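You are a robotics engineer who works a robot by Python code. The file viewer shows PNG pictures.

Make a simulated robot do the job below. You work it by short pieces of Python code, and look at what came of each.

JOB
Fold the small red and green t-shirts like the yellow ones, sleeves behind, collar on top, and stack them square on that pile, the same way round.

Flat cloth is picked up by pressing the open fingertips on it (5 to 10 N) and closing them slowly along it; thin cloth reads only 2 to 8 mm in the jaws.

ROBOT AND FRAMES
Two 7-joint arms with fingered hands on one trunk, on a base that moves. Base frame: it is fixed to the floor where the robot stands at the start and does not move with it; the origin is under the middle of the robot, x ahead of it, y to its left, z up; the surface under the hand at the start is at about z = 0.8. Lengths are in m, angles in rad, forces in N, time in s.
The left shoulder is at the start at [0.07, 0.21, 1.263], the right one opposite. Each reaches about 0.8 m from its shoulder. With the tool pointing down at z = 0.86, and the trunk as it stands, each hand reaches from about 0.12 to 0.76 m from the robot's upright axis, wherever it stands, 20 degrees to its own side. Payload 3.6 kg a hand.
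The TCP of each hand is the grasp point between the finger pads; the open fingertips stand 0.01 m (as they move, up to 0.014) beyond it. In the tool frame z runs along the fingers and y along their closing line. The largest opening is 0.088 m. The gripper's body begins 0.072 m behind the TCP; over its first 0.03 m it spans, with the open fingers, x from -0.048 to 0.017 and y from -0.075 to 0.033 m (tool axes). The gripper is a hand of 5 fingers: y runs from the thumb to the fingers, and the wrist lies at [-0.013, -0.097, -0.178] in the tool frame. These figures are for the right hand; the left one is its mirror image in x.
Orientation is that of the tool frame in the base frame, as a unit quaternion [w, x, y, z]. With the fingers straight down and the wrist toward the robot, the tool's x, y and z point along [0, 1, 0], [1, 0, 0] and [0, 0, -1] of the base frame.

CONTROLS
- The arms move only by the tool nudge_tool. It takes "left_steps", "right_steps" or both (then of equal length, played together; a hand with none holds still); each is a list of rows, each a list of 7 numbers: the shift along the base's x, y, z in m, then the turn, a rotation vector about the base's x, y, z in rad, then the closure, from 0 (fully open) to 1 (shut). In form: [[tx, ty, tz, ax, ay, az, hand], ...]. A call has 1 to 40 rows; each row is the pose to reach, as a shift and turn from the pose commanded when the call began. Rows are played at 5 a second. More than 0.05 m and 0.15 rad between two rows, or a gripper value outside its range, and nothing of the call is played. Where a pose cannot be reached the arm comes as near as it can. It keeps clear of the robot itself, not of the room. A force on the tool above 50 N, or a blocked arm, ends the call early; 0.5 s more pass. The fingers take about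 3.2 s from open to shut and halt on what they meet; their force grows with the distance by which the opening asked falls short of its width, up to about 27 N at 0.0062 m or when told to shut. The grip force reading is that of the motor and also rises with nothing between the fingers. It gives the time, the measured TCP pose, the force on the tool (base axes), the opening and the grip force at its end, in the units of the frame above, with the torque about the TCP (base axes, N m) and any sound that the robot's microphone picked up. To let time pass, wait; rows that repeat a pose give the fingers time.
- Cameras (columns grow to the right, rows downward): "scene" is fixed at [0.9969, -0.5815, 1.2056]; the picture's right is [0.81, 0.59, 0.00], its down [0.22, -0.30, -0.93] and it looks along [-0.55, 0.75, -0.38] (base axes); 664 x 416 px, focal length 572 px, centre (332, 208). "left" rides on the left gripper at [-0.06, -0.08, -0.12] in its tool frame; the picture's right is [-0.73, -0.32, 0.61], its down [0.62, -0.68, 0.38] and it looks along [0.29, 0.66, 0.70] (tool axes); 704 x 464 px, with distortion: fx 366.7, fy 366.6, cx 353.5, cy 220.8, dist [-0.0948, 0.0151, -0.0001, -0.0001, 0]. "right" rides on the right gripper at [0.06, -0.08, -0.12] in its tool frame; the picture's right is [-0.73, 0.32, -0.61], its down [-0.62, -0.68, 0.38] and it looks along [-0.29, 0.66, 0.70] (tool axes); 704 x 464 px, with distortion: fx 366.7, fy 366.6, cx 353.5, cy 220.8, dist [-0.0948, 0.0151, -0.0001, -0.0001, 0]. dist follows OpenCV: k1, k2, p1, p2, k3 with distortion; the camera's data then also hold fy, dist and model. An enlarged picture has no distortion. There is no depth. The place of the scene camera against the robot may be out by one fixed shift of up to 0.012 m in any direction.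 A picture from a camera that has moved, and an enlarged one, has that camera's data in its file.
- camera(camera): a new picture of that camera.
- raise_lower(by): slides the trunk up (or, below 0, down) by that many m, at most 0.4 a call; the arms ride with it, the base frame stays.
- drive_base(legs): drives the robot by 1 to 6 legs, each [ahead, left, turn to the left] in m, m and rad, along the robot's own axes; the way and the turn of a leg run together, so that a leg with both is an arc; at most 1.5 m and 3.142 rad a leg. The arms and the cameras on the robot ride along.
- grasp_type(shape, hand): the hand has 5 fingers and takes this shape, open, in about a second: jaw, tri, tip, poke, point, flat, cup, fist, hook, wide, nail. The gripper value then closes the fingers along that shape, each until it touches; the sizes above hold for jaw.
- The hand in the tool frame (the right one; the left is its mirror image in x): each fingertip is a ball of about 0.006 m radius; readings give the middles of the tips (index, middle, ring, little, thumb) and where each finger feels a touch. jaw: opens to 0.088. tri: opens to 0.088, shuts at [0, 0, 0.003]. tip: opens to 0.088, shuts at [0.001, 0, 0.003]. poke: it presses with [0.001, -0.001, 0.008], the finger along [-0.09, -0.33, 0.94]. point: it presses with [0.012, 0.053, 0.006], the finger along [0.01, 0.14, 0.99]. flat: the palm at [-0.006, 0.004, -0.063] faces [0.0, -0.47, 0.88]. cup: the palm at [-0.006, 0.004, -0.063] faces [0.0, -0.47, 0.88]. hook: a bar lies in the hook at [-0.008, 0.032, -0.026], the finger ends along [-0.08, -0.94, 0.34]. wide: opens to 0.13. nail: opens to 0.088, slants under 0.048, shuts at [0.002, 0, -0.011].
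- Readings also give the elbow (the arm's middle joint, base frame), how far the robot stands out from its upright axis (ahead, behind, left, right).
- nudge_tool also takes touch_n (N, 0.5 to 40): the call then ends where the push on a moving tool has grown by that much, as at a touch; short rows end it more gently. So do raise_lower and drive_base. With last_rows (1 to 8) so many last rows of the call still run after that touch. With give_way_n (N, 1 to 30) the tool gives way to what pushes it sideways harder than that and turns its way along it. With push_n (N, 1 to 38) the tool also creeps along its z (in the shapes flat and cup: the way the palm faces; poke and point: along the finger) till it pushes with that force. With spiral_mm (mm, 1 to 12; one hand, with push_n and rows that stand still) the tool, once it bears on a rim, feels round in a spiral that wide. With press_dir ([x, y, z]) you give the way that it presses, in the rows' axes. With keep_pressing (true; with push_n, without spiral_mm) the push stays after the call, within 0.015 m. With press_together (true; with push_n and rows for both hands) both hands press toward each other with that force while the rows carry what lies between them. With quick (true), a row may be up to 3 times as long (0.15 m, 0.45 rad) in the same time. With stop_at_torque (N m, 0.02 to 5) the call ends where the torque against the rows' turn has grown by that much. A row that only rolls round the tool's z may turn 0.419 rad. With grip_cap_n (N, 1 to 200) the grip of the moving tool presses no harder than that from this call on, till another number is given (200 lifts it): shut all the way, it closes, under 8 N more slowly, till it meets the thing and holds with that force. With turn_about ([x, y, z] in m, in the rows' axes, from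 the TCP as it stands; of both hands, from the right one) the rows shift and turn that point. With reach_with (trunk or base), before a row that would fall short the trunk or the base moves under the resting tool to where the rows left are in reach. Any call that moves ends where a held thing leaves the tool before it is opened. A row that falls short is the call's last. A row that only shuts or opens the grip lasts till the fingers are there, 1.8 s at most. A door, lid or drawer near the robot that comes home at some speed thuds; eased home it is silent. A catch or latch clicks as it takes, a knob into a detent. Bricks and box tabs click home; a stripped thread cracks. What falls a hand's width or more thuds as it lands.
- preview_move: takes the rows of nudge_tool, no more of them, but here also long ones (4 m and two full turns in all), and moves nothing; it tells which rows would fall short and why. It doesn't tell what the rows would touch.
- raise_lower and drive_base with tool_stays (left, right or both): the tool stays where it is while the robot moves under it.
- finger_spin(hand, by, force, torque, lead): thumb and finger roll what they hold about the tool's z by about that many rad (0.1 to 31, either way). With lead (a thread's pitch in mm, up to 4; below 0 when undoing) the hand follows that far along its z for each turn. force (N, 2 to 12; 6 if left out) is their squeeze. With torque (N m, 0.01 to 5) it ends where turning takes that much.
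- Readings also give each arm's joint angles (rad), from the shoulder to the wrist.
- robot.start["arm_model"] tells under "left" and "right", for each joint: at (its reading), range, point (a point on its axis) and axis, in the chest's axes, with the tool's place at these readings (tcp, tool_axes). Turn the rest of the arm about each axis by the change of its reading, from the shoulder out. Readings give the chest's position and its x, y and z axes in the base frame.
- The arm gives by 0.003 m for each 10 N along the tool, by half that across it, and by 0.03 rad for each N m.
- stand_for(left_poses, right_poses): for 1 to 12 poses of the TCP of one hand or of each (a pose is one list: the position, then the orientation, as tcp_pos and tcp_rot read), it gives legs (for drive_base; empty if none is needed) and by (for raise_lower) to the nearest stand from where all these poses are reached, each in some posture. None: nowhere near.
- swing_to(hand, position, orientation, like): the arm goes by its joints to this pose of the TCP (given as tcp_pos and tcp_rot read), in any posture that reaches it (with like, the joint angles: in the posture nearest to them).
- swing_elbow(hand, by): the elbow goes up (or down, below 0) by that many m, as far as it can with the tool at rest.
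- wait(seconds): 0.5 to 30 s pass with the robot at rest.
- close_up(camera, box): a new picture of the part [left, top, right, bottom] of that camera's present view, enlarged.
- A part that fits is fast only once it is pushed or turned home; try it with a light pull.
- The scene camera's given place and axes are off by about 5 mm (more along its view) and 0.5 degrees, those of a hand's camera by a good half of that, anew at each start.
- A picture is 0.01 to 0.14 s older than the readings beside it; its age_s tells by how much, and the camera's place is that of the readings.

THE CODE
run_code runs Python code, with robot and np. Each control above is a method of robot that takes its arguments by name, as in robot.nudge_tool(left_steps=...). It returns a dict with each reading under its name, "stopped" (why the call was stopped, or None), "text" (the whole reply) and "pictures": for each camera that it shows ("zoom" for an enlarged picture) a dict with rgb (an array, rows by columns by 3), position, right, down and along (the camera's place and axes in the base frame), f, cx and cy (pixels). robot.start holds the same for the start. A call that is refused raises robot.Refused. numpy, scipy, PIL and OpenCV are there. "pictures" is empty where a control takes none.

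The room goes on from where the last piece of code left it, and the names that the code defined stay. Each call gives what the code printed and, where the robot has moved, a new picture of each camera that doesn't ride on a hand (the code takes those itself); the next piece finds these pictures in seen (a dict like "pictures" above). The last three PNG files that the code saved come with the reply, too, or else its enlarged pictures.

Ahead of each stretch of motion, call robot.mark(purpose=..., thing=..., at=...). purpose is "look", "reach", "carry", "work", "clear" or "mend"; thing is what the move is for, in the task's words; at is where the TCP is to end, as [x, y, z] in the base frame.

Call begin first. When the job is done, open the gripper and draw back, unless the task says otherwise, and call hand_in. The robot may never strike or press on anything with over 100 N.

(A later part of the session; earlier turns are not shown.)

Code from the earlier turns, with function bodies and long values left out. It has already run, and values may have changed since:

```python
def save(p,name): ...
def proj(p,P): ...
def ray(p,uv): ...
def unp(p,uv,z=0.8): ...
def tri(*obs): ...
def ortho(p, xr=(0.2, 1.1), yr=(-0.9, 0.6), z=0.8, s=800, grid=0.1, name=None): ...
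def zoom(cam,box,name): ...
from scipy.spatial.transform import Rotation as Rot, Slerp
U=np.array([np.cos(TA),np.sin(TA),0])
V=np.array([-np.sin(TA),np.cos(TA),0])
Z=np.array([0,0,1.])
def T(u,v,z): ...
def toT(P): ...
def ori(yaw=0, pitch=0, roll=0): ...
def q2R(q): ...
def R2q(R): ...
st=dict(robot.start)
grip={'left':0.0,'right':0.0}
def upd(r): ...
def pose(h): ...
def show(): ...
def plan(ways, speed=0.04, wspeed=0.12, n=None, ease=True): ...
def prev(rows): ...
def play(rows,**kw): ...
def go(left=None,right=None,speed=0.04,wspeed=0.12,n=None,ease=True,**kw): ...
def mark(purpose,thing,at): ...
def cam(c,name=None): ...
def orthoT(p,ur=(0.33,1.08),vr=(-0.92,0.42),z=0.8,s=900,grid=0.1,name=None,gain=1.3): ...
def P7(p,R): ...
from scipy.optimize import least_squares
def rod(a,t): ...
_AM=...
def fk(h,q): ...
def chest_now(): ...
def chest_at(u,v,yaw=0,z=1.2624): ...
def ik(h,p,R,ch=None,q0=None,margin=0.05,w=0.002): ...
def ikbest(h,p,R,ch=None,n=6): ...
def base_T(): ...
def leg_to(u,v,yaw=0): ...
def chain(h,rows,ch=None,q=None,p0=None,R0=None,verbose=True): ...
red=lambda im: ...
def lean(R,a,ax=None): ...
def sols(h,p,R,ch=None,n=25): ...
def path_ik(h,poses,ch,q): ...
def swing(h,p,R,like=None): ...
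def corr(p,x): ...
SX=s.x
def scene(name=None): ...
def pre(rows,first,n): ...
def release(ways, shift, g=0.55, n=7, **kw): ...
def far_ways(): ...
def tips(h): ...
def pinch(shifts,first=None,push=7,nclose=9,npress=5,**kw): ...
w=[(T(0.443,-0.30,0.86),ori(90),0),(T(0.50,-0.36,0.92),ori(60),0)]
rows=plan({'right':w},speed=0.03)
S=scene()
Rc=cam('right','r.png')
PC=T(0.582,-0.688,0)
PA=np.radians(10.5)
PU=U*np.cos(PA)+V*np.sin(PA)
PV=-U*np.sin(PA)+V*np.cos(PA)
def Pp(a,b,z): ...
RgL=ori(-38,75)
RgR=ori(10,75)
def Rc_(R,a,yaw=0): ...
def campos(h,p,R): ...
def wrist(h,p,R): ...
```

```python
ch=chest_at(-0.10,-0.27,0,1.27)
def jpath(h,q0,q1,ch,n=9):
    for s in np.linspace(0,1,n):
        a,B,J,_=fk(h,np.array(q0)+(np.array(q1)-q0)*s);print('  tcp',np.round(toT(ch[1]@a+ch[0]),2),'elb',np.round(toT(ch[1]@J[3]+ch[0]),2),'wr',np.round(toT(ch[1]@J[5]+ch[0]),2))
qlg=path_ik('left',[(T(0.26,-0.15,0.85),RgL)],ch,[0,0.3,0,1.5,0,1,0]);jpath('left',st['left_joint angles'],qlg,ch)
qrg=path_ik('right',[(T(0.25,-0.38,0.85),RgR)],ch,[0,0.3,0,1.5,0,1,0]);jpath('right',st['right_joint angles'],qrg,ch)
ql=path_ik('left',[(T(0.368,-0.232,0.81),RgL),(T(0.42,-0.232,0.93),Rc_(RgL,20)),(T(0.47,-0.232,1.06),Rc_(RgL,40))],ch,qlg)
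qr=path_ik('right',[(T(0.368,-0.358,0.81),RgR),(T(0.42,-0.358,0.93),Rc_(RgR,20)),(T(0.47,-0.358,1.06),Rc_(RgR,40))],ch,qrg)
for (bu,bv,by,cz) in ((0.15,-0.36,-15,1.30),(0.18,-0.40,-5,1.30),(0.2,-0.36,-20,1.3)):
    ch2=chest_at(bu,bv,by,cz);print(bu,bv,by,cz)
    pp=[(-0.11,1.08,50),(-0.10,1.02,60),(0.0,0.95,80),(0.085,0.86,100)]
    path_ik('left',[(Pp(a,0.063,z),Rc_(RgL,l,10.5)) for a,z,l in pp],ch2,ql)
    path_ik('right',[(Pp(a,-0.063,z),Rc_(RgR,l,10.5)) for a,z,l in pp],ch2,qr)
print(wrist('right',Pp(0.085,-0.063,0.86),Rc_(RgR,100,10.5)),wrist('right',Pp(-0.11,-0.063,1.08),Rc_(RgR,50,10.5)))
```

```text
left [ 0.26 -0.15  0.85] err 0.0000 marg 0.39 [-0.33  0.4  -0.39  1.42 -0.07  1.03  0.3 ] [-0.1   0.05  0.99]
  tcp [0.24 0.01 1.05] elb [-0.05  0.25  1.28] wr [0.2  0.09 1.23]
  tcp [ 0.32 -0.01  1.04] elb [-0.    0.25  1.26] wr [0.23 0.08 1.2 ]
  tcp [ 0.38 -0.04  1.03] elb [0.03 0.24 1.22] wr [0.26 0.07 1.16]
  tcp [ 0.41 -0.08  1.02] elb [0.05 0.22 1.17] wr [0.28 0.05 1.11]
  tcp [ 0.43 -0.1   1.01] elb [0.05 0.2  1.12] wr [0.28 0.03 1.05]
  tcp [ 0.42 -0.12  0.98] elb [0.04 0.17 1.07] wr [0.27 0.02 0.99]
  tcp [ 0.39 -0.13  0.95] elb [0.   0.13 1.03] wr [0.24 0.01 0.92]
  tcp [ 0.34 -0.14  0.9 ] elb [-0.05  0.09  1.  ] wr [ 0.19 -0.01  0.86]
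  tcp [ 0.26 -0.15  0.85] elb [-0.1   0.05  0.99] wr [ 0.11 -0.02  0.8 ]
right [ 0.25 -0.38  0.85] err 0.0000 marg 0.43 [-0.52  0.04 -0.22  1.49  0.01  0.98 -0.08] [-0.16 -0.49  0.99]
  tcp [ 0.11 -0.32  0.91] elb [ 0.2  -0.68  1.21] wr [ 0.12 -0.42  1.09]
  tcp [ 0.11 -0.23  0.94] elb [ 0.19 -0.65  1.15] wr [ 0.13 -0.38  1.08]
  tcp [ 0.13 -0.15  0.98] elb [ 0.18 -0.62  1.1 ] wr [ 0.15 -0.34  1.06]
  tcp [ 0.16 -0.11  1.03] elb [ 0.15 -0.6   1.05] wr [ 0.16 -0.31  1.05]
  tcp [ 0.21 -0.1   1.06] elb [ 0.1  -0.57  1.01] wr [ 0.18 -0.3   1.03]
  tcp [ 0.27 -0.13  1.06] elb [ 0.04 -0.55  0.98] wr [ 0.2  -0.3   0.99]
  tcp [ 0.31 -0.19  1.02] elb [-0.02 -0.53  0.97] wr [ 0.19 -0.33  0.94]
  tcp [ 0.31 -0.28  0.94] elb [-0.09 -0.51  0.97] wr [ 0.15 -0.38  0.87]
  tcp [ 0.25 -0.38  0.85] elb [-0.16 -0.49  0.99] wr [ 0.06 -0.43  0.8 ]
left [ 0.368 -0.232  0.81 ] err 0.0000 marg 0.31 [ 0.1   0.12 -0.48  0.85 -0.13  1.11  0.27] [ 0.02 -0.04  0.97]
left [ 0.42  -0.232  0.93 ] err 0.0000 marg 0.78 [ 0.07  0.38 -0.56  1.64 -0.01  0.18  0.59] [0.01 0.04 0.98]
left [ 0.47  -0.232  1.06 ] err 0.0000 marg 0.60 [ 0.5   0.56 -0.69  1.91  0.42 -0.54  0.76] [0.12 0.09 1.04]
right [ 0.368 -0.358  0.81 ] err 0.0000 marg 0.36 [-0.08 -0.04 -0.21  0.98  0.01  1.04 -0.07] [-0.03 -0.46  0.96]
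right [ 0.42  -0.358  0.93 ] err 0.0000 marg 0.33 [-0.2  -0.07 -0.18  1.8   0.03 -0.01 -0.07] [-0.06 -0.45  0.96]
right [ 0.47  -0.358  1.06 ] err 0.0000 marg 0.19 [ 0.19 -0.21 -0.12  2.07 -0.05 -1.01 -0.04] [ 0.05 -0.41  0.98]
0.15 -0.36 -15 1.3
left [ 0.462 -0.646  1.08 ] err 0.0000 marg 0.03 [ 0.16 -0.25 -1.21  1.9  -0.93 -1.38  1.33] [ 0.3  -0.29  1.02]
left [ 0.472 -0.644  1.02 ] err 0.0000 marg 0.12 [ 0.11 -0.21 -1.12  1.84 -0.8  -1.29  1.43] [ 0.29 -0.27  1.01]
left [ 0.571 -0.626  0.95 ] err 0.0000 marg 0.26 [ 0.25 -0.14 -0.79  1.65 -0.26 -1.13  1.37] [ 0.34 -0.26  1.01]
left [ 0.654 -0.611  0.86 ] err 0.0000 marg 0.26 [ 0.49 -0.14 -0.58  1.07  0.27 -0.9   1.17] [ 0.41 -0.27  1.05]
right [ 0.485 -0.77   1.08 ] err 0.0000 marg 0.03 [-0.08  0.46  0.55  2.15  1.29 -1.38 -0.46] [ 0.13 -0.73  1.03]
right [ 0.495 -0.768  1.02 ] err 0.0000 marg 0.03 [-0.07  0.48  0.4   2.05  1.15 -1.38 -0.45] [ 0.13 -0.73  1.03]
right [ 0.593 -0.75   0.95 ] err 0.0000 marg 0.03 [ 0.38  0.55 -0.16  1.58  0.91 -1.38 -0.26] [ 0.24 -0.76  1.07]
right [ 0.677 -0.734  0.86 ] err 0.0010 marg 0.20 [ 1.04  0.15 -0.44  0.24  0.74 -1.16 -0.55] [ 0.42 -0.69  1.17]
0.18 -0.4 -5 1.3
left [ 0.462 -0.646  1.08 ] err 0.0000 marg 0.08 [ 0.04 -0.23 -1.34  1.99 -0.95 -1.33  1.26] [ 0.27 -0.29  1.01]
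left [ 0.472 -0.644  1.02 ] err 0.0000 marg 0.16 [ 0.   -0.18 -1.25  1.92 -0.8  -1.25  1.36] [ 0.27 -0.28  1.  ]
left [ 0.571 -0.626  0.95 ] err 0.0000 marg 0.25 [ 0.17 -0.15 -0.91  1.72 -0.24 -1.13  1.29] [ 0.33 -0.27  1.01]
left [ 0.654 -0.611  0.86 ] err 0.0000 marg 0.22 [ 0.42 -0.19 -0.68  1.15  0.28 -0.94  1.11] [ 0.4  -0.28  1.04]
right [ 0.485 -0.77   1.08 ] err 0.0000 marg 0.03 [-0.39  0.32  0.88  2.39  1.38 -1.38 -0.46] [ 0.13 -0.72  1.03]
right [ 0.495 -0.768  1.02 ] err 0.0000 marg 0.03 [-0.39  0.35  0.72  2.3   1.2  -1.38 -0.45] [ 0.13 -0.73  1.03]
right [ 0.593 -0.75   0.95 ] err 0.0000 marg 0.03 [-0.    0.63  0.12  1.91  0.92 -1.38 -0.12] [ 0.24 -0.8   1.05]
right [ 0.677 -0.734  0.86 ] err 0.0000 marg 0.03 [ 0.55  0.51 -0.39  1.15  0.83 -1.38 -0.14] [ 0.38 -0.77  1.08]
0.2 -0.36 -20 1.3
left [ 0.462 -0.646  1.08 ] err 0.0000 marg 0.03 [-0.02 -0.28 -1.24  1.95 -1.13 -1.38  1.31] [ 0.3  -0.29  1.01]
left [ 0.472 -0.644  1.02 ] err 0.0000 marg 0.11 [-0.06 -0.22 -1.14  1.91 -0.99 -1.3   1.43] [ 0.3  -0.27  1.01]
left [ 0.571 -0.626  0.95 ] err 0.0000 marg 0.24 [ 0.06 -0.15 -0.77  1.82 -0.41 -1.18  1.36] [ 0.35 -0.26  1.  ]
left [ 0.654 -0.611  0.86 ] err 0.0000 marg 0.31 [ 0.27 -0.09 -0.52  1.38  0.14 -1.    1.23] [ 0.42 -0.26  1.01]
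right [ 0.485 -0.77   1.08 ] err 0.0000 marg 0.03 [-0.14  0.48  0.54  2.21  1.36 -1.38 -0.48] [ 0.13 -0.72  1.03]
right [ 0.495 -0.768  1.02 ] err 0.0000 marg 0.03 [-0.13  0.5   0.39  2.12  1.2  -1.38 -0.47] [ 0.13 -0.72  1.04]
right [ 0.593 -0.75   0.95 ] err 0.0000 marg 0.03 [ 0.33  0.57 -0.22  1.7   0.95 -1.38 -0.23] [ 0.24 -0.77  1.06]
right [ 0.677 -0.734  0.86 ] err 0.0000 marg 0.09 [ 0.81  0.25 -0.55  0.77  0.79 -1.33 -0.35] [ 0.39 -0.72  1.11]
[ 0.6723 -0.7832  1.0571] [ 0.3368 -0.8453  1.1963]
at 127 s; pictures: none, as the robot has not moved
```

```python
RgL=ori(-48,75);RgR=ori(-15,75)
print(campos('left',T(0.368,-0.232,0.81),RgL),campos('right',T(0.368,-0.358,0.81),RgR),wrist('left',T(0.368,-0.232,0.81),RgL),wrist('right',T(0.368,-0.358,0.81),RgR))
ch=chest_at(-0.08,-0.19,-15,1.27)
qlg=path_ik('left',[(T(0.29,-0.14,0.83),RgL)],ch,[0,0.3,0,1.5,0,1,0])
qrg=path_ik('right',[(T(0.26,-0.33,0.83),RgR)],ch,[0,0.3,0,1.5,0,1,0])
ql=path_ik('left',[(T(0.368,-0.232,0.81),RgL),(T(0.42,-0.232,0.93),Rc_(RgL,20)),(T(0.47,-0.232,1.03),Rc_(RgL,45))],ch,qlg)
qr=path_ik('right',[(T(0.368,-0.358,0.81),RgR),(T(0.42,-0.358,0.93),Rc_(RgR,20)),(T(0.47,-0.358,1.03),Rc_(RgR,45))],ch,qrg)
pp=[(-0.09,1.08,50),(-0.085,1.02,60),(0.0,0.95,80),(0.085,0.86,100)]
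for (bu,bv,by,cz) in ((0.2,-0.33,-20,1.38),(0.22,-0.36,-15,1.33),(0.2,-0.33,-30,1.33)):
    ch2=chest_at(bu,bv,by,cz);print(bu,bv,by,cz)
    path_ik('left',[(Pp(a,0.063,z),Rc_(RgL,l,10.5)) for a,z,l in pp],ch2,ql)
    path_ik('right',[(Pp(a,-0.063,z),Rc_(RgR,l,10.5)) for a,z,l in pp],ch2,qr)
for a,z,l in pp: print(wrist('right',Pp(a,-0.063,z),Rc_(RgR,l,10.5)))
```

```text
[ 0.232  -0.1706  0.7638] [ 0.2516 -0.2647  0.7638] [ 0.2458 -0.0769  0.7624] [ 0.1743 -0.3196  0.7624]
left [ 0.29 -0.14  0.83] err 0.0000 marg 0.30 [-0.38  0.36 -0.33  1.34 -0.05  1.11  0.25] [-0.01  0.11  0.99]
right [ 0.26 -0.33  0.83] err 0.0000 marg 0.18 [-0.42 -0.22 -0.2   1.24 -0.01  1.1  -0.29] [-0.14 -0.32  0.99]
left [ 0.368 -0.232  0.81 ] err 0.0000 marg 0.33 [-0.04  0.17 -0.41  1.   -0.11  1.08  0.24] [0.06 0.03 0.97]
left [ 0.42  -0.232  0.93 ] err 0.0000 marg 0.78 [-0.11  0.4  -0.41  1.74  0.05  0.24  0.53] [0.06 0.1  0.98]
left [ 0.47  -0.232  1.03 ] err 0.0000 marg 0.51 [ 0.2   0.59 -0.44  2.01  0.42 -0.49  0.79] [0.16 0.13 1.02]
right [ 0.368 -0.358  0.81 ] err 0.0000 marg 0.17 [-0.02 -0.24 -0.13  0.83  0.03  1.13 -0.28] [-0.03 -0.34  0.97]
right [ 0.42  -0.358  0.93 ] err 0.0003 marg 0.03 [-0.2  -0.37 -0.18  1.68  0.54  0.13 -1.03] [-0.07 -0.29  0.99]
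right [ 0.47  -0.358  1.03 ] err 0.0000 marg 0.21 [ 0.33 -0.07 -0.55  1.86  2.64  1.15 -2.79] [ 0.06 -0.41  0.99]
0.2 -0.33 -20 1.38
left [ 0.482 -0.642  1.08 ] err 0.0000 marg 0.23 [-0.04 -0.17 -1.13  1.75 -1.16 -1.    1.64] [ 0.31 -0.23  1.08]
left [ 0.487 -0.642  1.02 ] err 0.0000 marg 0.25 [-0.05 -0.15 -1.06  1.64 -1.06 -0.91  1.77] [ 0.31 -0.22  1.08]
left [ 0.571 -0.626  0.95 ] err 0.0000 marg 0.34 [ 0.13 -0.06 -0.87  1.48 -0.5  -0.74  1.75] [ 0.37 -0.21  1.08]
left [ 0.654 -0.611  0.86 ] err 0.0000 marg 0.39 [ 0.47 -0.02 -0.94  0.89  0.26 -0.39  1.62] [ 0.47 -0.23  1.11]
right [ 0.505 -0.766  1.08 ] err 0.0000 marg 0.19 [ 0.    1.54 -0.71  2.24  2.67  0.49 -1.57] [ 0.11 -0.84  1.35]
right [ 0.51  -0.765  1.02 ] err 0.0003 marg 0.03 [ 1.31  1.38 -2.11  2.11  2.83  0.55 -1.65] [ 0.16 -0.85  1.34]
right [ 0.593 -0.75   0.95 ] err 0.0425 marg 0.03 [ 1.54  0.81 -2.54  1.66  2.83  0.43 -1.21] [ 0.33 -0.82  1.35]
right [ 0.677 -0.734  0.86 ] err 0.0001 marg 0.34 [ 1.18  0.22 -2.22  0.65  1.57 -0.61  0.1 ] [ 0.43 -0.69  1.25]
0.22 -0.36 -15 1.33
left [ 0.482 -0.642  1.08 ] err 0.0000 marg 0.21 [-0.17 -0.19 -1.18  1.94 -1.12 -0.99  1.4 ] [ 0.28 -0.25  1.04]
left [ 0.487 -0.642  1.02 ] err 0.0000 marg 0.24 [-0.19 -0.16 -1.09  1.86 -1.01 -0.92  1.52] [ 0.28 -0.23  1.03]
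left [ 0.571 -0.626  0.95 ] err 0.0000 marg 0.31 [ 0.   -0.09 -0.86  1.72 -0.42 -0.86  1.49] [ 0.35 -0.23  1.03]
left [ 0.654 -0.611  0.86 ] err 0.0000 marg 0.38 [ 0.29 -0.02 -0.76  1.25  0.24 -0.65  1.39] [ 0.44 -0.23  1.04]
right [ 0.505 -0.766  1.08 ] err 0.0009 marg 0.03 [ 0.43  1.82 -1.2   2.48  2.56  0.62 -1.34] [ 0.14 -0.87  1.38]
right [ 0.51  -0.765  1.02 ] err 0.0004 marg 0.03 [-0.24  1.69 -0.57  2.38  2.83  0.67 -1.61] [ 0.18 -0.88  1.35]
right [ 0.593 -0.75   0.95 ] err 0.0570 marg 0.03 [ 1.61  1.09 -2.54  1.99  2.83  0.64 -1.39] [ 0.32 -0.88  1.31]
right [ 0.677 -0.734  0.86 ] err 0.0002 marg 0.03 [ 1.5   0.39 -2.54  1.25  1.36 -0.55  0.67] [ 0.48 -0.75  1.29]
0.2 -0.33 -30 1.33
left [ 0.482 -0.642  1.08 ] err 0.0000 marg 0.24 [-0.07 -0.16 -1.04  1.96 -1.14 -1.13  1.48] [ 0.32 -0.24  1.03]
left [ 0.487 -0.642  1.02 ] err 0.0000 marg 0.28 [-0.1  -0.12 -0.96  1.88 -1.03 -1.05  1.63] [ 0.32 -0.23  1.03]
left [ 0.571 -0.626  0.95 ] err 0.0000 marg 0.40 [ 0.03  0.   -0.71  1.78 -0.46 -0.92  1.63] [ 0.38 -0.21  1.02]
left [ 0.654 -0.611  0.86 ] err 0.0000 marg 0.53 [ 0.25  0.13 -0.62  1.35  0.17 -0.67  1.56] [ 0.46 -0.21  1.04]
right [ 0.505 -0.766  1.08 ] err 0.0017 marg 0.03 [ 1.96  1.25 -2.54  2.24  2.83  0.51 -1.5 ] [ 0.11 -0.85  1.35]
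right [ 0.51  -0.765  1.02 ] err 0.0101 marg 0.03 [ 1.81  1.07 -2.54  2.11  2.83  0.55 -1.44] [ 0.16 -0.85  1.35]
right [ 0.593 -0.75   0.95 ] err 0.0543 marg 0.03 [ 1.66  0.61 -2.54  1.61  2.83  0.27 -1.15] [ 0.3  -0.82  1.33]
right [ 0.677 -0.734  0.86 ] err 0.0002 marg 0.26 [ 1.26 -0.01 -2.3   0.53  1.78 -0.7  -0.08] [ 0.41 -0.67  1.22]
[ 0.3397 -0.7579  1.1978]
[ 0.3671 -0.7528  1.1639]
[ 0.5073 -0.7268  1.1325]
[ 0.657  -0.6991  1.059 ]
at 127 s; pictures: none, as the robot has not moved
```

```python
def ikm(h,p,R,ch,q0,wm=0.004):
    # like ik, but drifts away from joint limits, as the controller seems to
    c,C=ch;pl=C.T@(np.array(p)-c);Rl=C.T@R.as_matrix();rg=_AM[h][5];q0=np.clip(np.array(q0,float),rg[:,0]+0.021,rg[:,1]-0.021)
    def f(q):
        a,B,_,_=fk(h,q);m=np.minimum(q-rg[:,0],rg[:,1]-q)
        return np.r_[a-pl,0.2*Rot.from_matrix(B@Rl.T).as_rotvec(),0.002*(q-q0),wm*np.maximum(0,0.35-m)]
    s=least_squares(f,q0,bounds=(rg[:,0]+0.02,rg[:,1]-0.02),max_nfev=30)
    J=fk(h,s.x)[2];return s.x,np.linalg.norm(s.fun[:6]),toT((C@J.T).T+c)
def score(h,poses,ch,q):
    rg=_AM[h][5];E=0;M=9;ev=[];Q=[]
    for p,R in poses:
        q,e,J=ikm(h,p,R,ch,q);E=max(E,e);M=min(M,np.minimum(q-rg[:,0],rg[:,1]-q).min());ev.append(J[3][1]);Q.append(q)
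    return E,M,min(ev),max(ev),Q
gl=[(T(0.30,-0.155,0.82),RgL),(T(0.368,-0.232,0.81),RgL),(T(0.42,-0.232,0.93),Rc_(RgL,20)),(T(0.47,-0.232,1.03),Rc_(RgL,40))]
gr=[(T(0.28,-0.335,0.82),RgR),(T(0.368,-0.358,0.81),RgR),(T(0.42,-0.358,0.93),Rc_(RgR,20)),(T(0.47,-0.358,1.03),Rc_(RgR,40))]
for bu in (-0.08,-0.13):
  for bv in (-0.08,-0.14,-0.2):
    for by in (0,-10):
        ch=chest_at(bu,bv,by,1.24);a=score('left',gl,ch,[0,0.3,0,1.5,0,1,0]);b=score('right',gr,ch,[0,0.3,0,1.5,0,1,0])
        print(bu,bv,by,np.round(a[:4],3),np.round(b[:4],3),np.round(b[4][-1],2))
qa,qb=a[4][-1],np.array([0.1,0.2,0,2.0,0,-0.9,0])
pp=[(-0.09,1.08,40),(-0.085,1.02,50),(-0.04,0.985,62),(0.0,0.95,75),(0.045,0.90,88),(0.085,0.86,100)]
pl=[(Pp(a,0.063,z),Rc_(RgL,l,10.5)) for a,z,l in pp];pr=[(Pp(a,-0.063,z),Rc_(RgR,l,10.5)) for a,z,l in pp]
for bu in (0.12,0.18,0.24):
  for bv in (-0.33,-0.40):
    for by in (0,-15):
      for cz in (1.28,1.36):
        ch=chest_at(bu,bv,by,cz);a=score('left',pl,ch,qa);b=score('right',pr,ch,qb)
        print(bu,bv,by,cz,np.round(a[:4],3),np.round(b[:4],3))
```

```text
-0.08 -0.08 0 [0.    0.239 0.063 0.145] [ 0.     0.246 -0.29  -0.248] [ 0.16 -0.11  0.17  2.18 -0.16 -1.03 -0.19]
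-0.08 -0.08 -10 [0.    0.346 0.076 0.155] [ 0.     0.249 -0.286 -0.25 ] [ 0.23 -0.14 -0.03  2.04 -0.21 -0.99 -0.14]
-0.08 -0.14 0 [0.    0.389 0.05  0.126] [ 0.     0.065 -0.327 -0.252] [ 0.13 -0.26  0.04  2.18 -0.36 -1.   -0.16]
-0.08 -0.14 -10 [0.    0.477 0.062 0.135] [ 0.     0.069 -0.323 -0.254] [ 0.19 -0.28 -0.14  2.03 -0.4  -0.97 -0.1 ]
-0.08 -0.2 0 [0.    0.428 0.032 0.132] [ 0.001  0.02  -0.399 -0.295] [ 0.18 -0.01 -0.31  2.13  2.58  1.17 -2.84]
-0.08 -0.2 -10 [0.    0.403 0.044 0.127] [ 0.001  0.02  -0.399 -0.294] [ 0.27 -0.08 -0.47  1.98  2.57  1.13 -2.82]
-0.13 -0.08 0 [0.004 0.111 0.027 0.132] [ 0.     0.245 -0.29  -0.248] [ 0.3  -0.11  0.18  1.98 -0.19 -0.97 -0.19]
-0.13 -0.08 -10 [0.    0.313 0.057 0.144] [ 0.     0.221 -0.29  -0.251] [ 0.37 -0.16 -0.02  1.83 -0.24 -0.93 -0.12]
-0.13 -0.14 0 [0.    0.314 0.027 0.128] [ 0.     0.06  -0.327 -0.252] [ 0.28 -0.26  0.08  1.98 -0.38 -0.95 -0.14]
-0.13 -0.14 -10 [0.    0.436 0.045 0.124] [ 0.     0.037 -0.327 -0.255] [ 0.34 -0.3  -0.09  1.82 -0.42 -0.9  -0.08]
-0.13 -0.2 0 [0.    0.362 0.012 0.132] [ 0.001  0.02  -0.393 -0.296] [ 0.31 -0.03 -0.27  1.94  2.6   1.11 -2.83]
-0.13 -0.2 -10 [0.    0.413 0.027 0.13 ] [ 0.001  0.02  -0.398 -0.304] [ 0.41 -0.11 -0.44  1.78  2.6   1.07 -2.78]
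0.12 -0.33 0 1.28 [ 0.015  0.02  -0.26  -0.216] [ 0.     0.104 -0.742 -0.671]
0.12 -0.33 0 1.36 [ 0.052  0.02  -0.26  -0.224] [ 0.     0.283 -0.713 -0.646]
0.12 -0.33 -15 1.28 [ 0.     0.208 -0.249 -0.22 ] [ 0.     0.145 -0.735 -0.655]
0.12 -0.33 -15 1.36 [ 0.008  0.1   -0.304 -0.217] [ 0.019  0.165 -0.737 -0.624]
0.12 -0.4 0 1.28 [ 0.     0.196 -0.274 -0.244] [ 0.011  0.02  -0.802 -0.74 ]
0.12 -0.4 0 1.36 [ 0.018  0.02  -0.326 -0.244] [ 0.     0.145 -0.753 -0.693]
0.12 -0.4 -15 1.28 [ 0.     0.312 -0.271 -0.25 ] [ 0.     0.068 -0.781 -0.71 ]
0.12 -0.4 -15 1.36 [ 0.     0.375 -0.275 -0.234] [ 0.009  0.166 -0.75  -0.66 ]
0.18 -0.33 0 1.28 [ 0.     0.069 -0.246 -0.21 ] [ 0.     0.04  -0.752 -0.627]
0.18 -0.33 0 1.36 [ 0.02   0.02  -0.26  -0.215] [ 0.     0.169 -0.649 -0.604]
0.18 -0.33 -15 1.28 [ 0.     0.169 -0.251 -0.212] [ 0.     0.081 -0.741 -0.68 ]
0.18 -0.33 -15 1.36 [ 0.     0.264 -0.238 -0.206] [ 0.     0.257 -0.71  -0.654]
0.18 -0.4 0 1.28 [ 0.     0.229 -0.269 -0.238] [ 0.033  0.02  -0.819 -0.699]
0.18 -0.4 0 1.36 [ 0.     0.22  -0.271 -0.231] [ 0.     0.057 -0.753 -0.721]
0.18 -0.4 -15 1.28 [ 0.     0.321 -0.263 -0.232] [ 0.019  0.02  -0.8   -0.752]
0.18 -0.4 -15 1.36 [ 0.     0.434 -0.231 -0.214] [ 0.     0.119 -0.747 -0.699]
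0.24 -0.33 0 1.28 [ 0.     0.066 -0.247 -0.203] [ 0.     0.02  -0.759 -0.58 ]
0.24 -0.33 0 1.36 [ 0.     0.084 -0.242 -0.208] [ 0.     0.088 -0.625 -0.539]
0.24 -0.33 -15 1.28 [ 0.     0.134 -0.251 -0.205] [ 0.     0.02  -0.747 -0.625]
0.24 -0.33 -15 1.36 [ 0.     0.228 -0.228 -0.201] [ 0.     0.149 -0.643 -0.6  ]
0.24 -0.4 0 1.28 [ 0.     0.256 -0.262 -0.231] [ 0.041  0.02  -0.839 -0.616]
0.24 -0.4 0 1.36 [ 0.     0.355 -0.231 -0.216] [ 0.001  0.02  -0.631 -0.593]
0.24 -0.4 -15 1.28 [ 0.     0.308 -0.259 -0.218] [ 0.039  0.02  -0.834 -0.691]
0.24 -0.4 -15 1.36 [ 0.     0.321 -0.229 -0.201] [ 0.     0.032 -0.709 -0.694]
at 127 s; pictures: none, as the robot has not moved
```

```python
cg=chest_at(-0.08,-0.09,-10,1.2625)
c,C=chest_now();cn=(c+Z*0.04,C)
def rel(p,R,frm,to):
    M=to[1]@frm[1].T;return M@(p-frm[0])+to[0],Rot.from_matrix(M)*R
pre_={}
for h,p,R in (('left',T(0.33,-0.10,0.97),ori(-42,60)),('right',T(0.33,-0.335,0.97),ori(-15,60))):
    p2,R2_=rel(p,R,cg,cn);q,e,J=ikm(h,p2,R2_,cn,[0,0.3,0,1.8,0,0.3,0]);pre_[h]=(p2,R2_,q);print(h,toT(p2),e,q);jpath(h,st[h+'_joint angles'],q,cn)
```

```text
left [ 0.6385 -0.1869  0.9698] 1.5667741310508615e-05 [-0.3752  0.4247 -0.4011  2.1433  0.0971  0.0702  0.1163]
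  tcp [0.58 0.03 1.04] elb [0.29 0.27 1.27] wr [0.53 0.12 1.22]
  tcp [ 0.61 -0.01  1.02] elb [0.33 0.27 1.25] wr [0.55 0.08 1.19]
  tcp [ 0.63 -0.06  1.  ] elb [0.37 0.26 1.21] wr [0.56 0.05 1.16]
  tcp [ 0.64 -0.11  0.99] elb [0.39 0.25 1.17] wr [0.57 0.02 1.13]
  tcp [ 0.65 -0.16  0.99] elb [0.38 0.22 1.12] wr [ 0.56 -0.01  1.09]
  tcp [ 0.65 -0.2   1.  ] elb [0.36 0.19 1.07] wr [ 0.55 -0.04  1.06]
  tcp [ 0.65 -0.21  1.  ] elb [0.33 0.16 1.03] wr [ 0.53 -0.05  1.03]
  tcp [ 0.65 -0.21  0.99] elb [0.28 0.12 1.  ] wr [ 0.51 -0.06  1.  ]
  tcp [ 0.64 -0.19  0.97] elb [0.22 0.08 0.99] wr [ 0.47 -0.07  0.97]
right [ 0.6782 -0.4186  0.9699] 4.119257300924891e-05 [-0.4903 -0.202  -0.0321  2.1306 -0.0675  0.055  -0.1265]
  tcp [ 0.44 -0.3   0.91] elb [ 0.53 -0.65  1.2 ] wr [ 0.45 -0.4   1.09]
  tcp [ 0.43 -0.2   0.95] elb [ 0.53 -0.62  1.15] wr [ 0.45 -0.35  1.09]
  tcp [ 0.43 -0.12  1.01] elb [ 0.52 -0.59  1.09] wr [ 0.45 -0.3   1.1 ]
  tcp [ 0.46 -0.07  1.1 ] elb [ 0.49 -0.55  1.04] wr [ 0.46 -0.27  1.12]
  tcp [ 0.51 -0.07  1.17] elb [ 0.44 -0.52  1.  ] wr [ 0.48 -0.26  1.14]
  tcp [ 0.6  -0.11  1.2 ] elb [ 0.38 -0.48  0.97] wr [ 0.5  -0.27  1.13]
  tcp [ 0.67 -0.19  1.17] elb [ 0.32 -0.45  0.96] wr [ 0.53 -0.31  1.1 ]
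  tcp [ 0.71 -0.3   1.08] elb [ 0.25 -0.42  0.96] wr [ 0.52 -0.36  1.04]
  tcp [ 0.68 -0.42  0.97] elb [ 0.18 -0.39  0.98] wr [ 0.48 -0.41  0.98]
at 127 s; pictures: none, as the robot has not moved
```

```python
mark('reach','red t-shirt',T(0.368,-0.358,0.81))
upd(robot.raise_lower(by=0.04))
w={'left':[(T(0.61,-0.03,1.02),ori(-48,15),0),(T(0.63,-0.11,0.99),ori(-40,38),0),(pre_['left'][0],pre_['left'][1],0)],'right':[(T(0.53,-0.38,0.91),ori(55,5),0),(T(0.62,-0.43,0.93),ori(20,25),0),(pre_['right'][0],pre_['right'][1],0)]}
rows=plan(w);prev(rows)
for h in w:
    p0,R0_=pose(h);s=score(h,[(p0+r[:3],Rot.from_rotvec(r[3:6])*R0_) for r in rows[h]],chest_now(),st[h+'_joint angles']);print(h,np.round(s[:4],3),s[4][-1])
```

```text
every row is in reach
left fingertips at the last pose, as now bent (base frame): [[0.683, -0.102, 1.012], [0.63, -0.07, 0.987], [0.628, -0.054, 0.988], [0.627, -0.043, 0.99], [0.637, -0.081, 0.926]]
right fingertips at the last pose, as now bent (base frame): [[0.759, -0.308, 1.01], [0.76, -0.322, 1.011], [0.759, -0.336, 1.014], [0.744, -0.35, 1.019], [0.708, -0.316, 0.926]]
left [0.    0.105 0.188 0.273] [ 0.2417  0.9039 -1.2229  2.1392 -1.4943 -0.7253  2.0472]
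right [ 0.002  0.02  -0.746 -0.654] [ 0.0154  0.773  -0.9412  2.1268 -1.3056 -1.1477  1.7293]
at 128 s; pictures: scene
```

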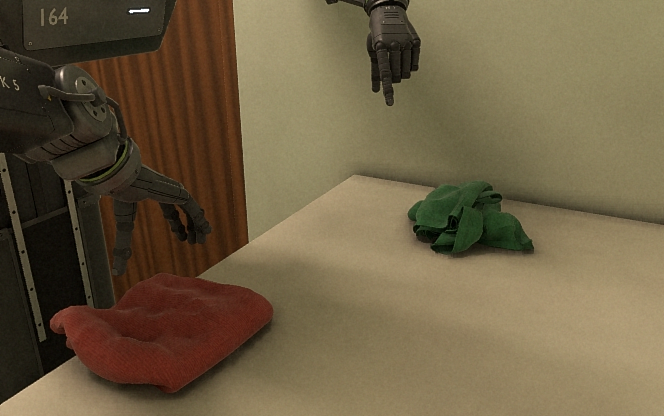

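```python
go(right=[(T(0.53,-0.38,0.91),ori(55,5),0),(T(0.62,-0.43,0.935),ori(10,15),0)]);show()
jpath('right',st['right_joint angles'],pre_['right'][2],chest_now(),6)
swing('left',*pre_['left']);upd(robot.grasp_type(shape='jaw',hand='left'));grip['left']=0
swing('right',*pre_['right']);show();print(st['stands out'])
```

```text
t 131.6 stopped: None
left T [0.5805 0.0289 1.0405] F [-0.5, -0.4, -0.3] w 0.0822 g 0.1 elb [0.291 0.27  1.273] q [1.223, 1.714, -1.428, 2.367, 1.709, -0.782, -0.415]
right T [ 0.6204 -0.4308  0.9349] F [-0.5, 0.7, -1.0] w 0.0855 g 0.1 elb [ 0.412 -0.734  1.184] q [1.009, 1.199, -1.81, 2.447, -0.141, -1.103, 1.593]
  tcp [ 0.62 -0.43  0.94] elb [ 0.41 -0.73  1.18] wr [ 0.48 -0.47  1.08]
  tcp [ 0.61 -0.28  0.96] elb [ 0.44 -0.68  1.11] wr [ 0.5  -0.4   1.08]
  tcp [ 0.62 -0.19  1.02] elb [ 0.41 -0.62  1.03] wr [ 0.51 -0.35  1.09]
  tcp [ 0.66 -0.19  1.08] elb [ 0.35 -0.55  0.97] wr [ 0.52 -0.34  1.09]
  tcp [ 0.71 -0.27  1.07] elb [ 0.27 -0.47  0.96] wr [ 0.52 -0.36  1.05]
  tcp [ 0.68 -0.42  0.97] elb [ 0.18 -0.39  0.98] wr [ 0.48 -0.41  0.98]
t 140.1 stopped: None
left T [ 0.6383 -0.1863  0.9701] F [-0.7, -1.4, 1.6] w 0.0795 g 0.1 elb [0.221 0.08  0.989] q [-0.386, 0.422, -0.389, 2.152, -0.03, 0.072, 0.244]
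right T [ 0.678  -0.4186  0.9703] F [-1.8, 2.3, -5.6] w 0.0855 g 0.1 elb [ 0.193 -0.492  0.976] q [-0.45, 0.138, -0.244, 2.14, 1.513, 0.363, -1.543]
[0.48, 0.27, 0.4, 0.3]
at 140 s; pictures: scene
```

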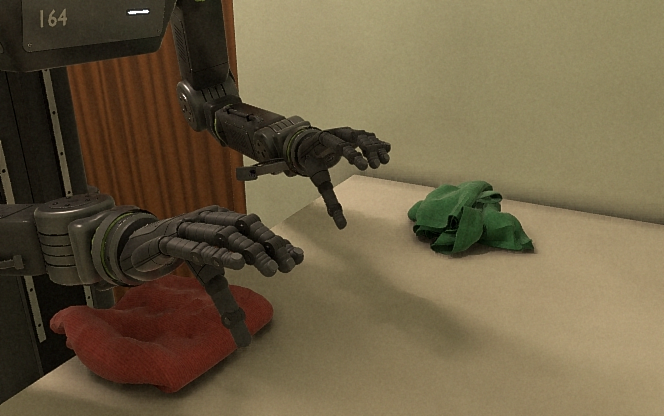

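```python
mark('reach','red t-shirt',T(0.33,-0.335,0.97))
r=upd(robot.drive_base(legs=[leg_to(-0.08,-0.09,-10)]));show();print(base_T(),st['stands out'])
rows=plan({'left':[(T(0.28,-0.12,0.90),ori(-46,70),0),(T(0.285,-0.14,0.82),RgL,0)],'right':[(T(0.27,-0.335,0.90),ori(-15,70),0),(T(0.27,-0.335,0.82),RgR,0)]},speed=0.03);r=prev(rows)
Lc=cam('left','l.png');Rc=cam('right','r.png')
```

```text
t 142.8 stopped: None
left T [ 0.3303 -0.1017  0.9703] F [-1.2, -0.8, 1.4] w 0.0795 g 0.1 elb [-0.037  0.23   0.989] q [-0.386, 0.422, -0.389, 2.152, -0.03, 0.072, 0.244]
right T [ 0.3305 -0.3373  0.9705] F [-1.5, 2.5, -5.5] w 0.0855 g 0.0 elb [-0.16  -0.329  0.976] q [-0.45, 0.138, -0.244, 2.14, 1.513, 0.363, -1.541]
(np.float64(-0.0782251756391561), np.float64(-0.09094829243159644), np.float64(-9.946986046853223)) [0.48, 0.27, 0.4, 0.3]
every row is in reach
left fingertips at the last pose, as now bent (base frame): [[0.312, -0.111, 0.866], [0.321, -0.101, 0.867], [0.328, -0.088, 0.868], [0.324, -0.068, 0.87], [0.294, -0.09, 0.771]]
right fingertips at the last pose, as now bent (base frame): [[0.332, -0.289, 0.866], [0.331, -0.303, 0.867], [0.327, -0.317, 0.869], [0.309, -0.328, 0.87], [0.305, -0.291, 0.771]]
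at 143 s; pictures: scene, l.png, r.png
```

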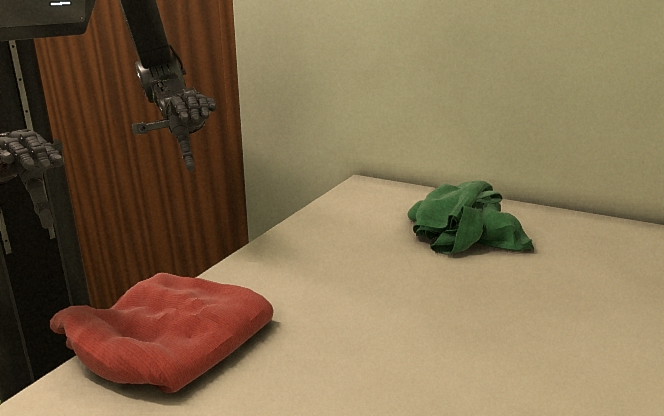

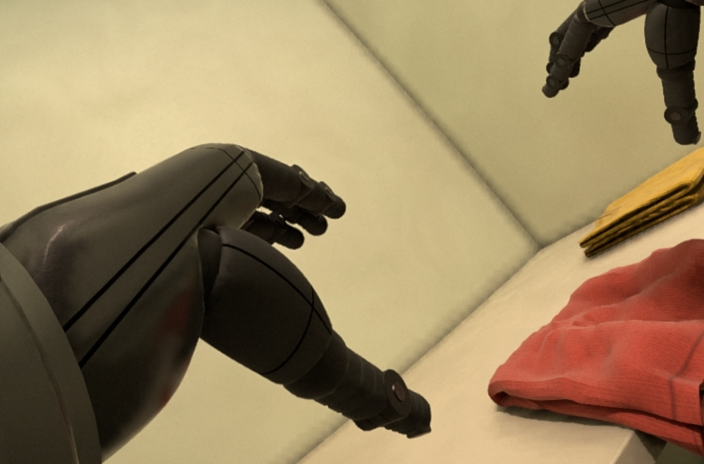

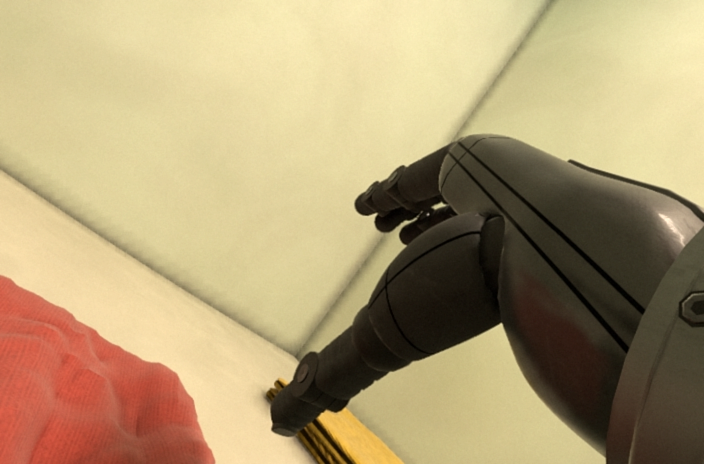

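```python
mark('reach','red t-shirt',T(0.27,-0.335,0.82))
play(rows);show()
Lc=cam('left','l.png');Rc=cam('right','r.png');S=scene()
```

```text
t 146.0 stopped: None
left T [ 0.2866 -0.1411  0.8194] F [-1.4, -1.4, 1.8] w 0.0795 g 0.0 elb [-0.011  0.154  0.962] q [-0.227, 0.197, -0.52, 1.262, -0.098, 0.993, 0.147]
right T [ 0.2702 -0.3358  0.8201] F [-2.0, 3.1, -7.5] w 0.0855 g 0.0 elb [-0.122 -0.38   0.972] q [-0.286, 0.314, -0.592, 1.333, 0.78, 1.213, -0.562]
at 146 s; pictures: scene, l.png, r.png
```

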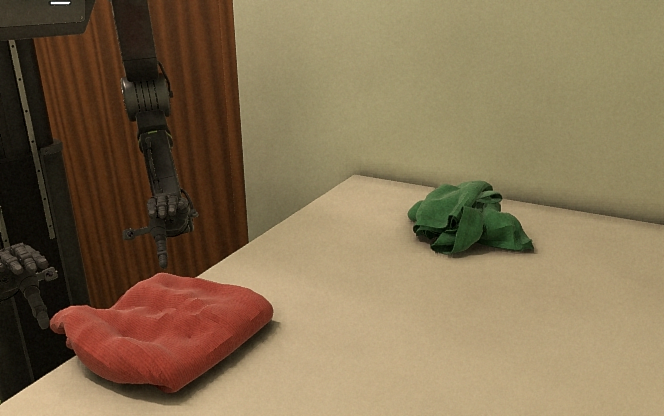

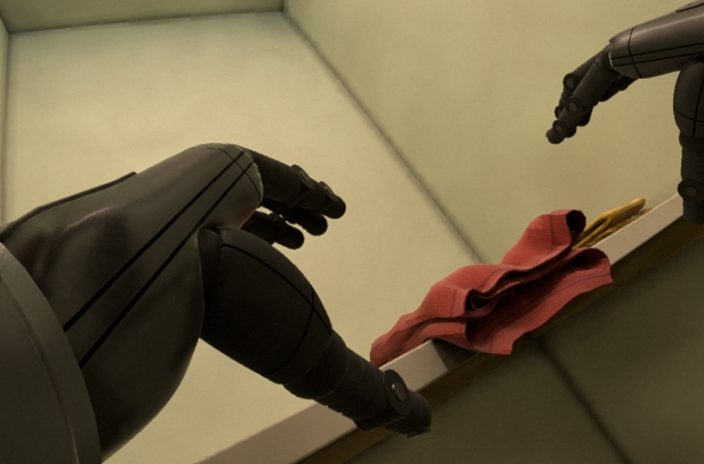

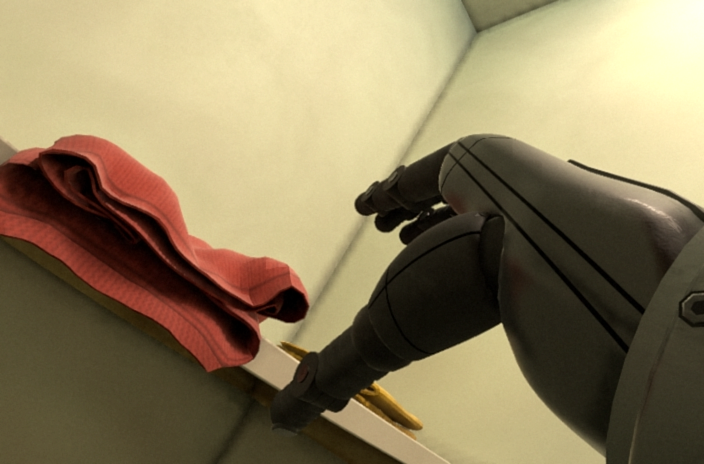

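```python
for n,a,b in (('Rcollar',(612,281),(208,371)),('Rhem',(585,220),(306,314)),('Lhem',(471,292),(41,155)),('Rsh',(607,258),(259,345)),('Lsh',(466,335),(0,190))):
    X,e=tri((Lc,a),(Rc,b));print(n,toT(X),np.round(e,4))
for a in ((510,354),(467,335),(432,340),(450,371),(650,238),(680,195)):
    d=ray(Lc,a)[0];o=np.array(Lc['position']);print(a,[np.round(toT(o+d*(u-o@U)/(d@U)),3) for u in (0.34,0.36,0.385)])
zoom('left',[400,180,640,380],'z1.png');zoom('right',[0,110,340,390],'z2.png');
```

```text
Rcollar [ 0.3357 -0.3385  0.7653] [0.0007 0.0007]
Rhem [ 0.342  -0.3759  0.818 ] [0.0017 0.0017]
Lhem [ 0.3315 -0.2225  0.8016] [0.0042 0.0042]
Rsh [ 0.3379 -0.3565  0.7851] [0.0037 0.0037]
Lsh [ 0.3565 -0.2194  0.7834] [0.0044 0.0044]
(510, 354) [array([ 0.34 , -0.226,  0.765]), array([ 0.36 , -0.242,  0.764]), array([ 0.385, -0.261,  0.763])]
(467, 335) [array([ 0.34 , -0.209,  0.786]), array([ 0.36 , -0.222,  0.788]), array([ 0.385, -0.239,  0.789])]
(432, 340) [array([ 0.34 , -0.187,  0.793]), array([ 0.36 , -0.198,  0.796]), array([ 0.385, -0.212,  0.798])]
(450, 371) [array([ 0.34 , -0.186,  0.775]), array([ 0.36 , -0.197,  0.775]), array([ 0.385, -0.212,  0.775])]
(650, 238) [array([ 0.34 , -0.426,  0.776]), array([ 0.36 , -0.462,  0.776]), array([ 0.385, -0.508,  0.776])]
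(680, 195) [array([ 0.34 , -0.529,  0.793]), array([ 0.36 , -0.577,  0.795]), array([ 0.385, -0.636,  0.798])]
(461, 704, 3)
(461, 704, 3)
at 149 s; pictures: z1.png, z2.png
```

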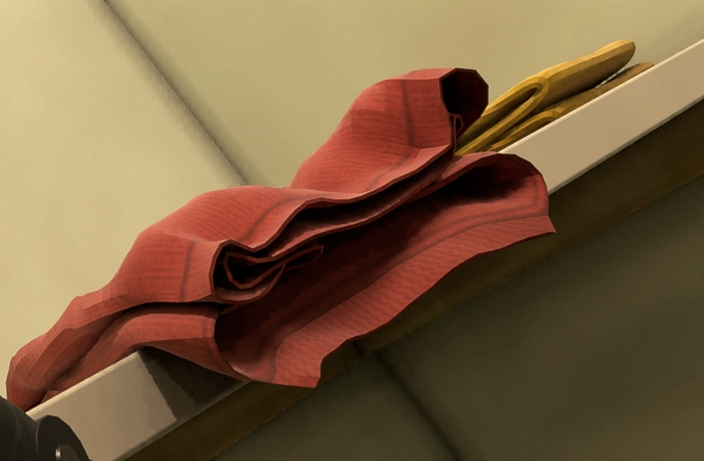

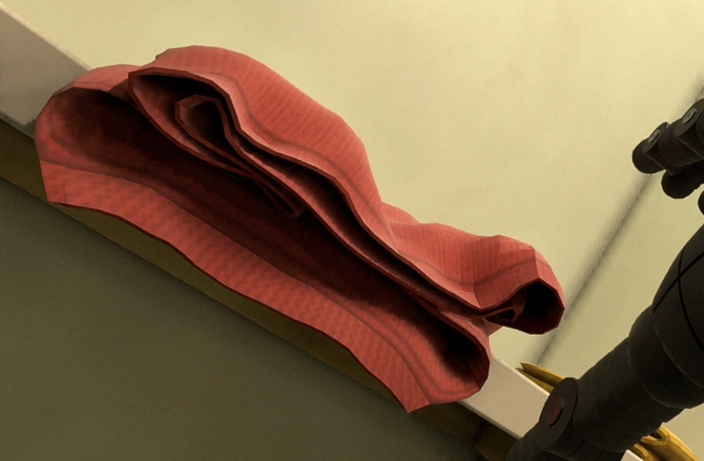

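```python
gl_=T(0.365,-0.230,0.797);gr_=T(0.366,-0.349,0.797)
rows=plan({'left':[(T(0.305,-0.175,0.795),RgL,0),(gl_,RgL,0)],'right':[(T(0.30,-0.338,0.797),RgR,0),(gr_,RgR,0)]},speed=0.018);r=prev(rows)
if 'every row' in r['text']:
    mark('reach','red t-shirt',gr_);play(rows);show();print(tips('left'),tips('right'))
    Lc=cam('left','l.png');Rc=cam('right','r.png');zoom('scene',[0,230,280,400],'z1.png')
```

```text
every row is in reach
left fingertips at the last pose, as now bent (base frame): [[0.402, -0.188, 0.844], [0.412, -0.178, 0.845], [0.419, -0.165, 0.845], [0.414, -0.145, 0.848], [0.385, -0.167, 0.748]]
right fingertips at the last pose, as now bent (base frame): [[0.429, -0.288, 0.843], [0.428, -0.302, 0.844], [0.424, -0.316, 0.846], [0.406, -0.327, 0.847], [0.401, -0.29, 0.748]]
t 153.2 stopped: None
left T [ 0.3646 -0.2305  0.7966] F [-1.9, -1.5, 1.7] w 0.0795 g 0.1 elb [0.093 0.055 0.966] q [0.173, -0.058, -0.607, 0.661, -0.037, 1.124, 0.079]
right T [ 0.3665 -0.3493  0.7967] F [-2.5, 3.3, -7.9] w 0.0855 g 0.0 elb [-0.025 -0.363  0.959] q [0.026, 0.204, -0.621, 0.955, 0.794, 1.206, -0.449]
[[ 0.3698 -0.2452  0.8433]
 [ 0.3816 -0.2373  0.8443]
 [ 0.3898 -0.225   0.845 ]
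 [ 0.3893 -0.204   0.8465]
 [ 0.3567 -0.2219  0.7484]] [[ 0.3829 -0.3486  0.8428]
 [ 0.38   -0.3624  0.8443]
 [ 0.3735 -0.3759  0.8465]
 [ 0.3541 -0.3834  0.8473]
 [ 0.3547 -0.3459  0.7477]]
(416, 664, 3)
at 154 s; pictures: scene, l.png, r.png, z1.png
```

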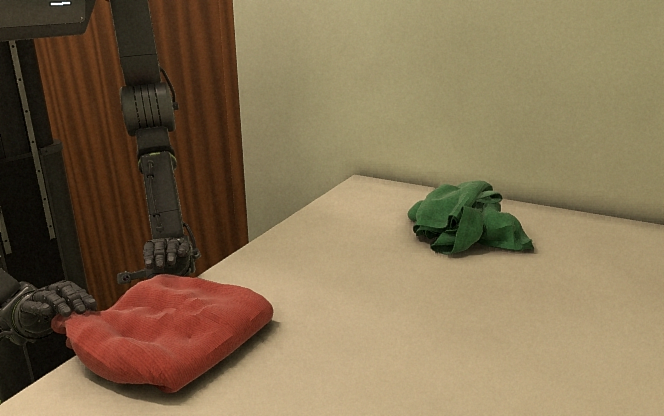

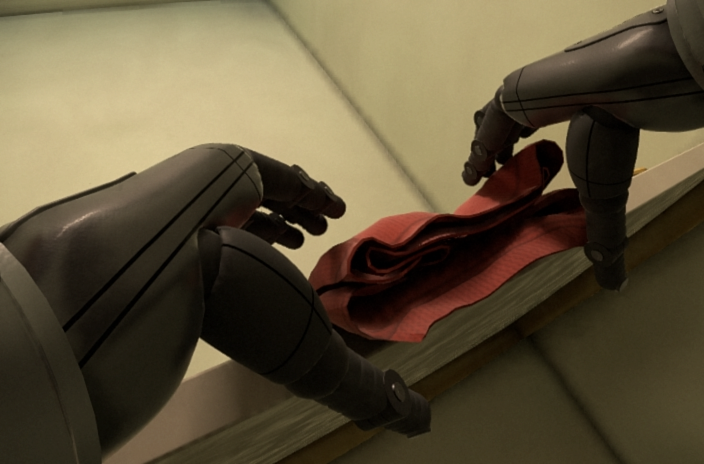

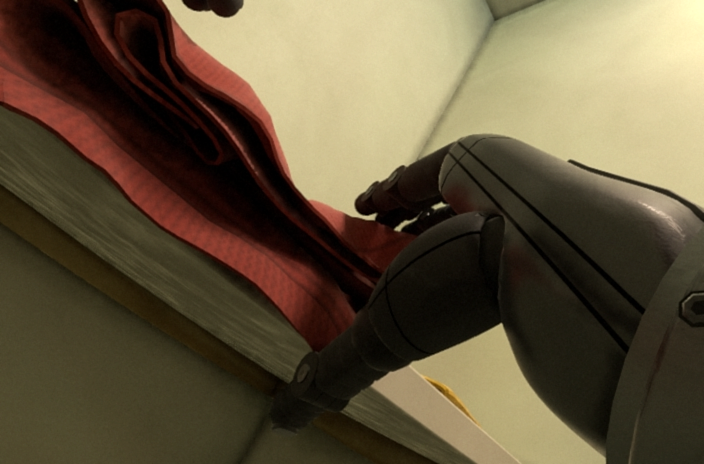

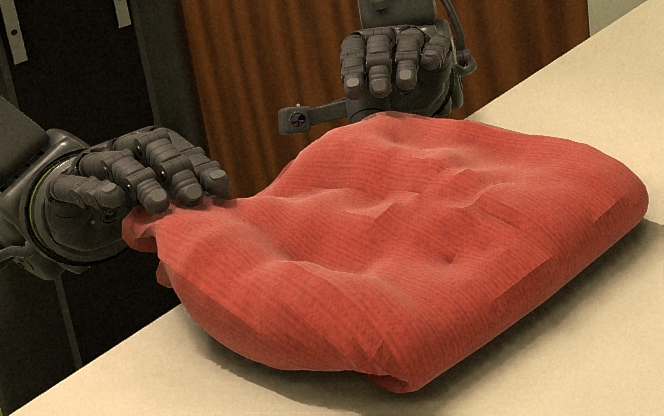

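```python
def closing(shifts,g=1.0,n=14,**kw):
    rows={h:np.array([list(np.array(s)*min(1,(i+1)/n))+[0,0,0,grip[h]+(g-grip[h])*min(1,(i+1)/n)] for i in range(n+1)]) for h,s in shifts.items()}
    return play(rows,**kw)
mark('work','red t-shirt',T(0.368,-0.35,0.808))
closing({'left':T(0.002,-0.001,0.011),'right':T(0.002,-0.001,0.011)});show();print(tips('left'),tips('right'))
Lc=cam('left','l.png');Rc=cam('right','r.png');zoom('scene',[0,230,280,400],'z1.png');
```

```text
t 161.1 stopped: None
left T [ 0.3671 -0.2312  0.8081] F [-1.2, -1.6, 2.8] w 0.0063 g 26.8 elb [0.09  0.069 0.963] q [0.155, -0.01, -0.672, 0.775, 0.042, 1.056, 0.054]
right T [ 0.3683 -0.3505  0.8073] F [-1.6, 2.8, -7.8] w 0.0084 g 27.6 elb [-0.033 -0.368  0.96 ] q [0.003, 0.223, -0.607, 1.031, 0.803, 1.164, -0.478]
[[ 0.3694 -0.2387  0.819 ]
 [ 0.3787 -0.2289  0.8177]
 [ 0.3853 -0.2174  0.8142]
 [ 0.3881 -0.2012  0.8164]
 [ 0.3656 -0.2312  0.8046]] [[ 0.3773 -0.3428  0.8185]
 [ 0.3719 -0.3604  0.8187]
 [ 0.3641 -0.3741  0.814 ]
 [ 0.3517 -0.3833  0.8173]
 [ 0.3681 -0.3471  0.8041]]
(416, 664, 3)
at 162 s; pictures: scene, l.png, r.png, z1.png
```

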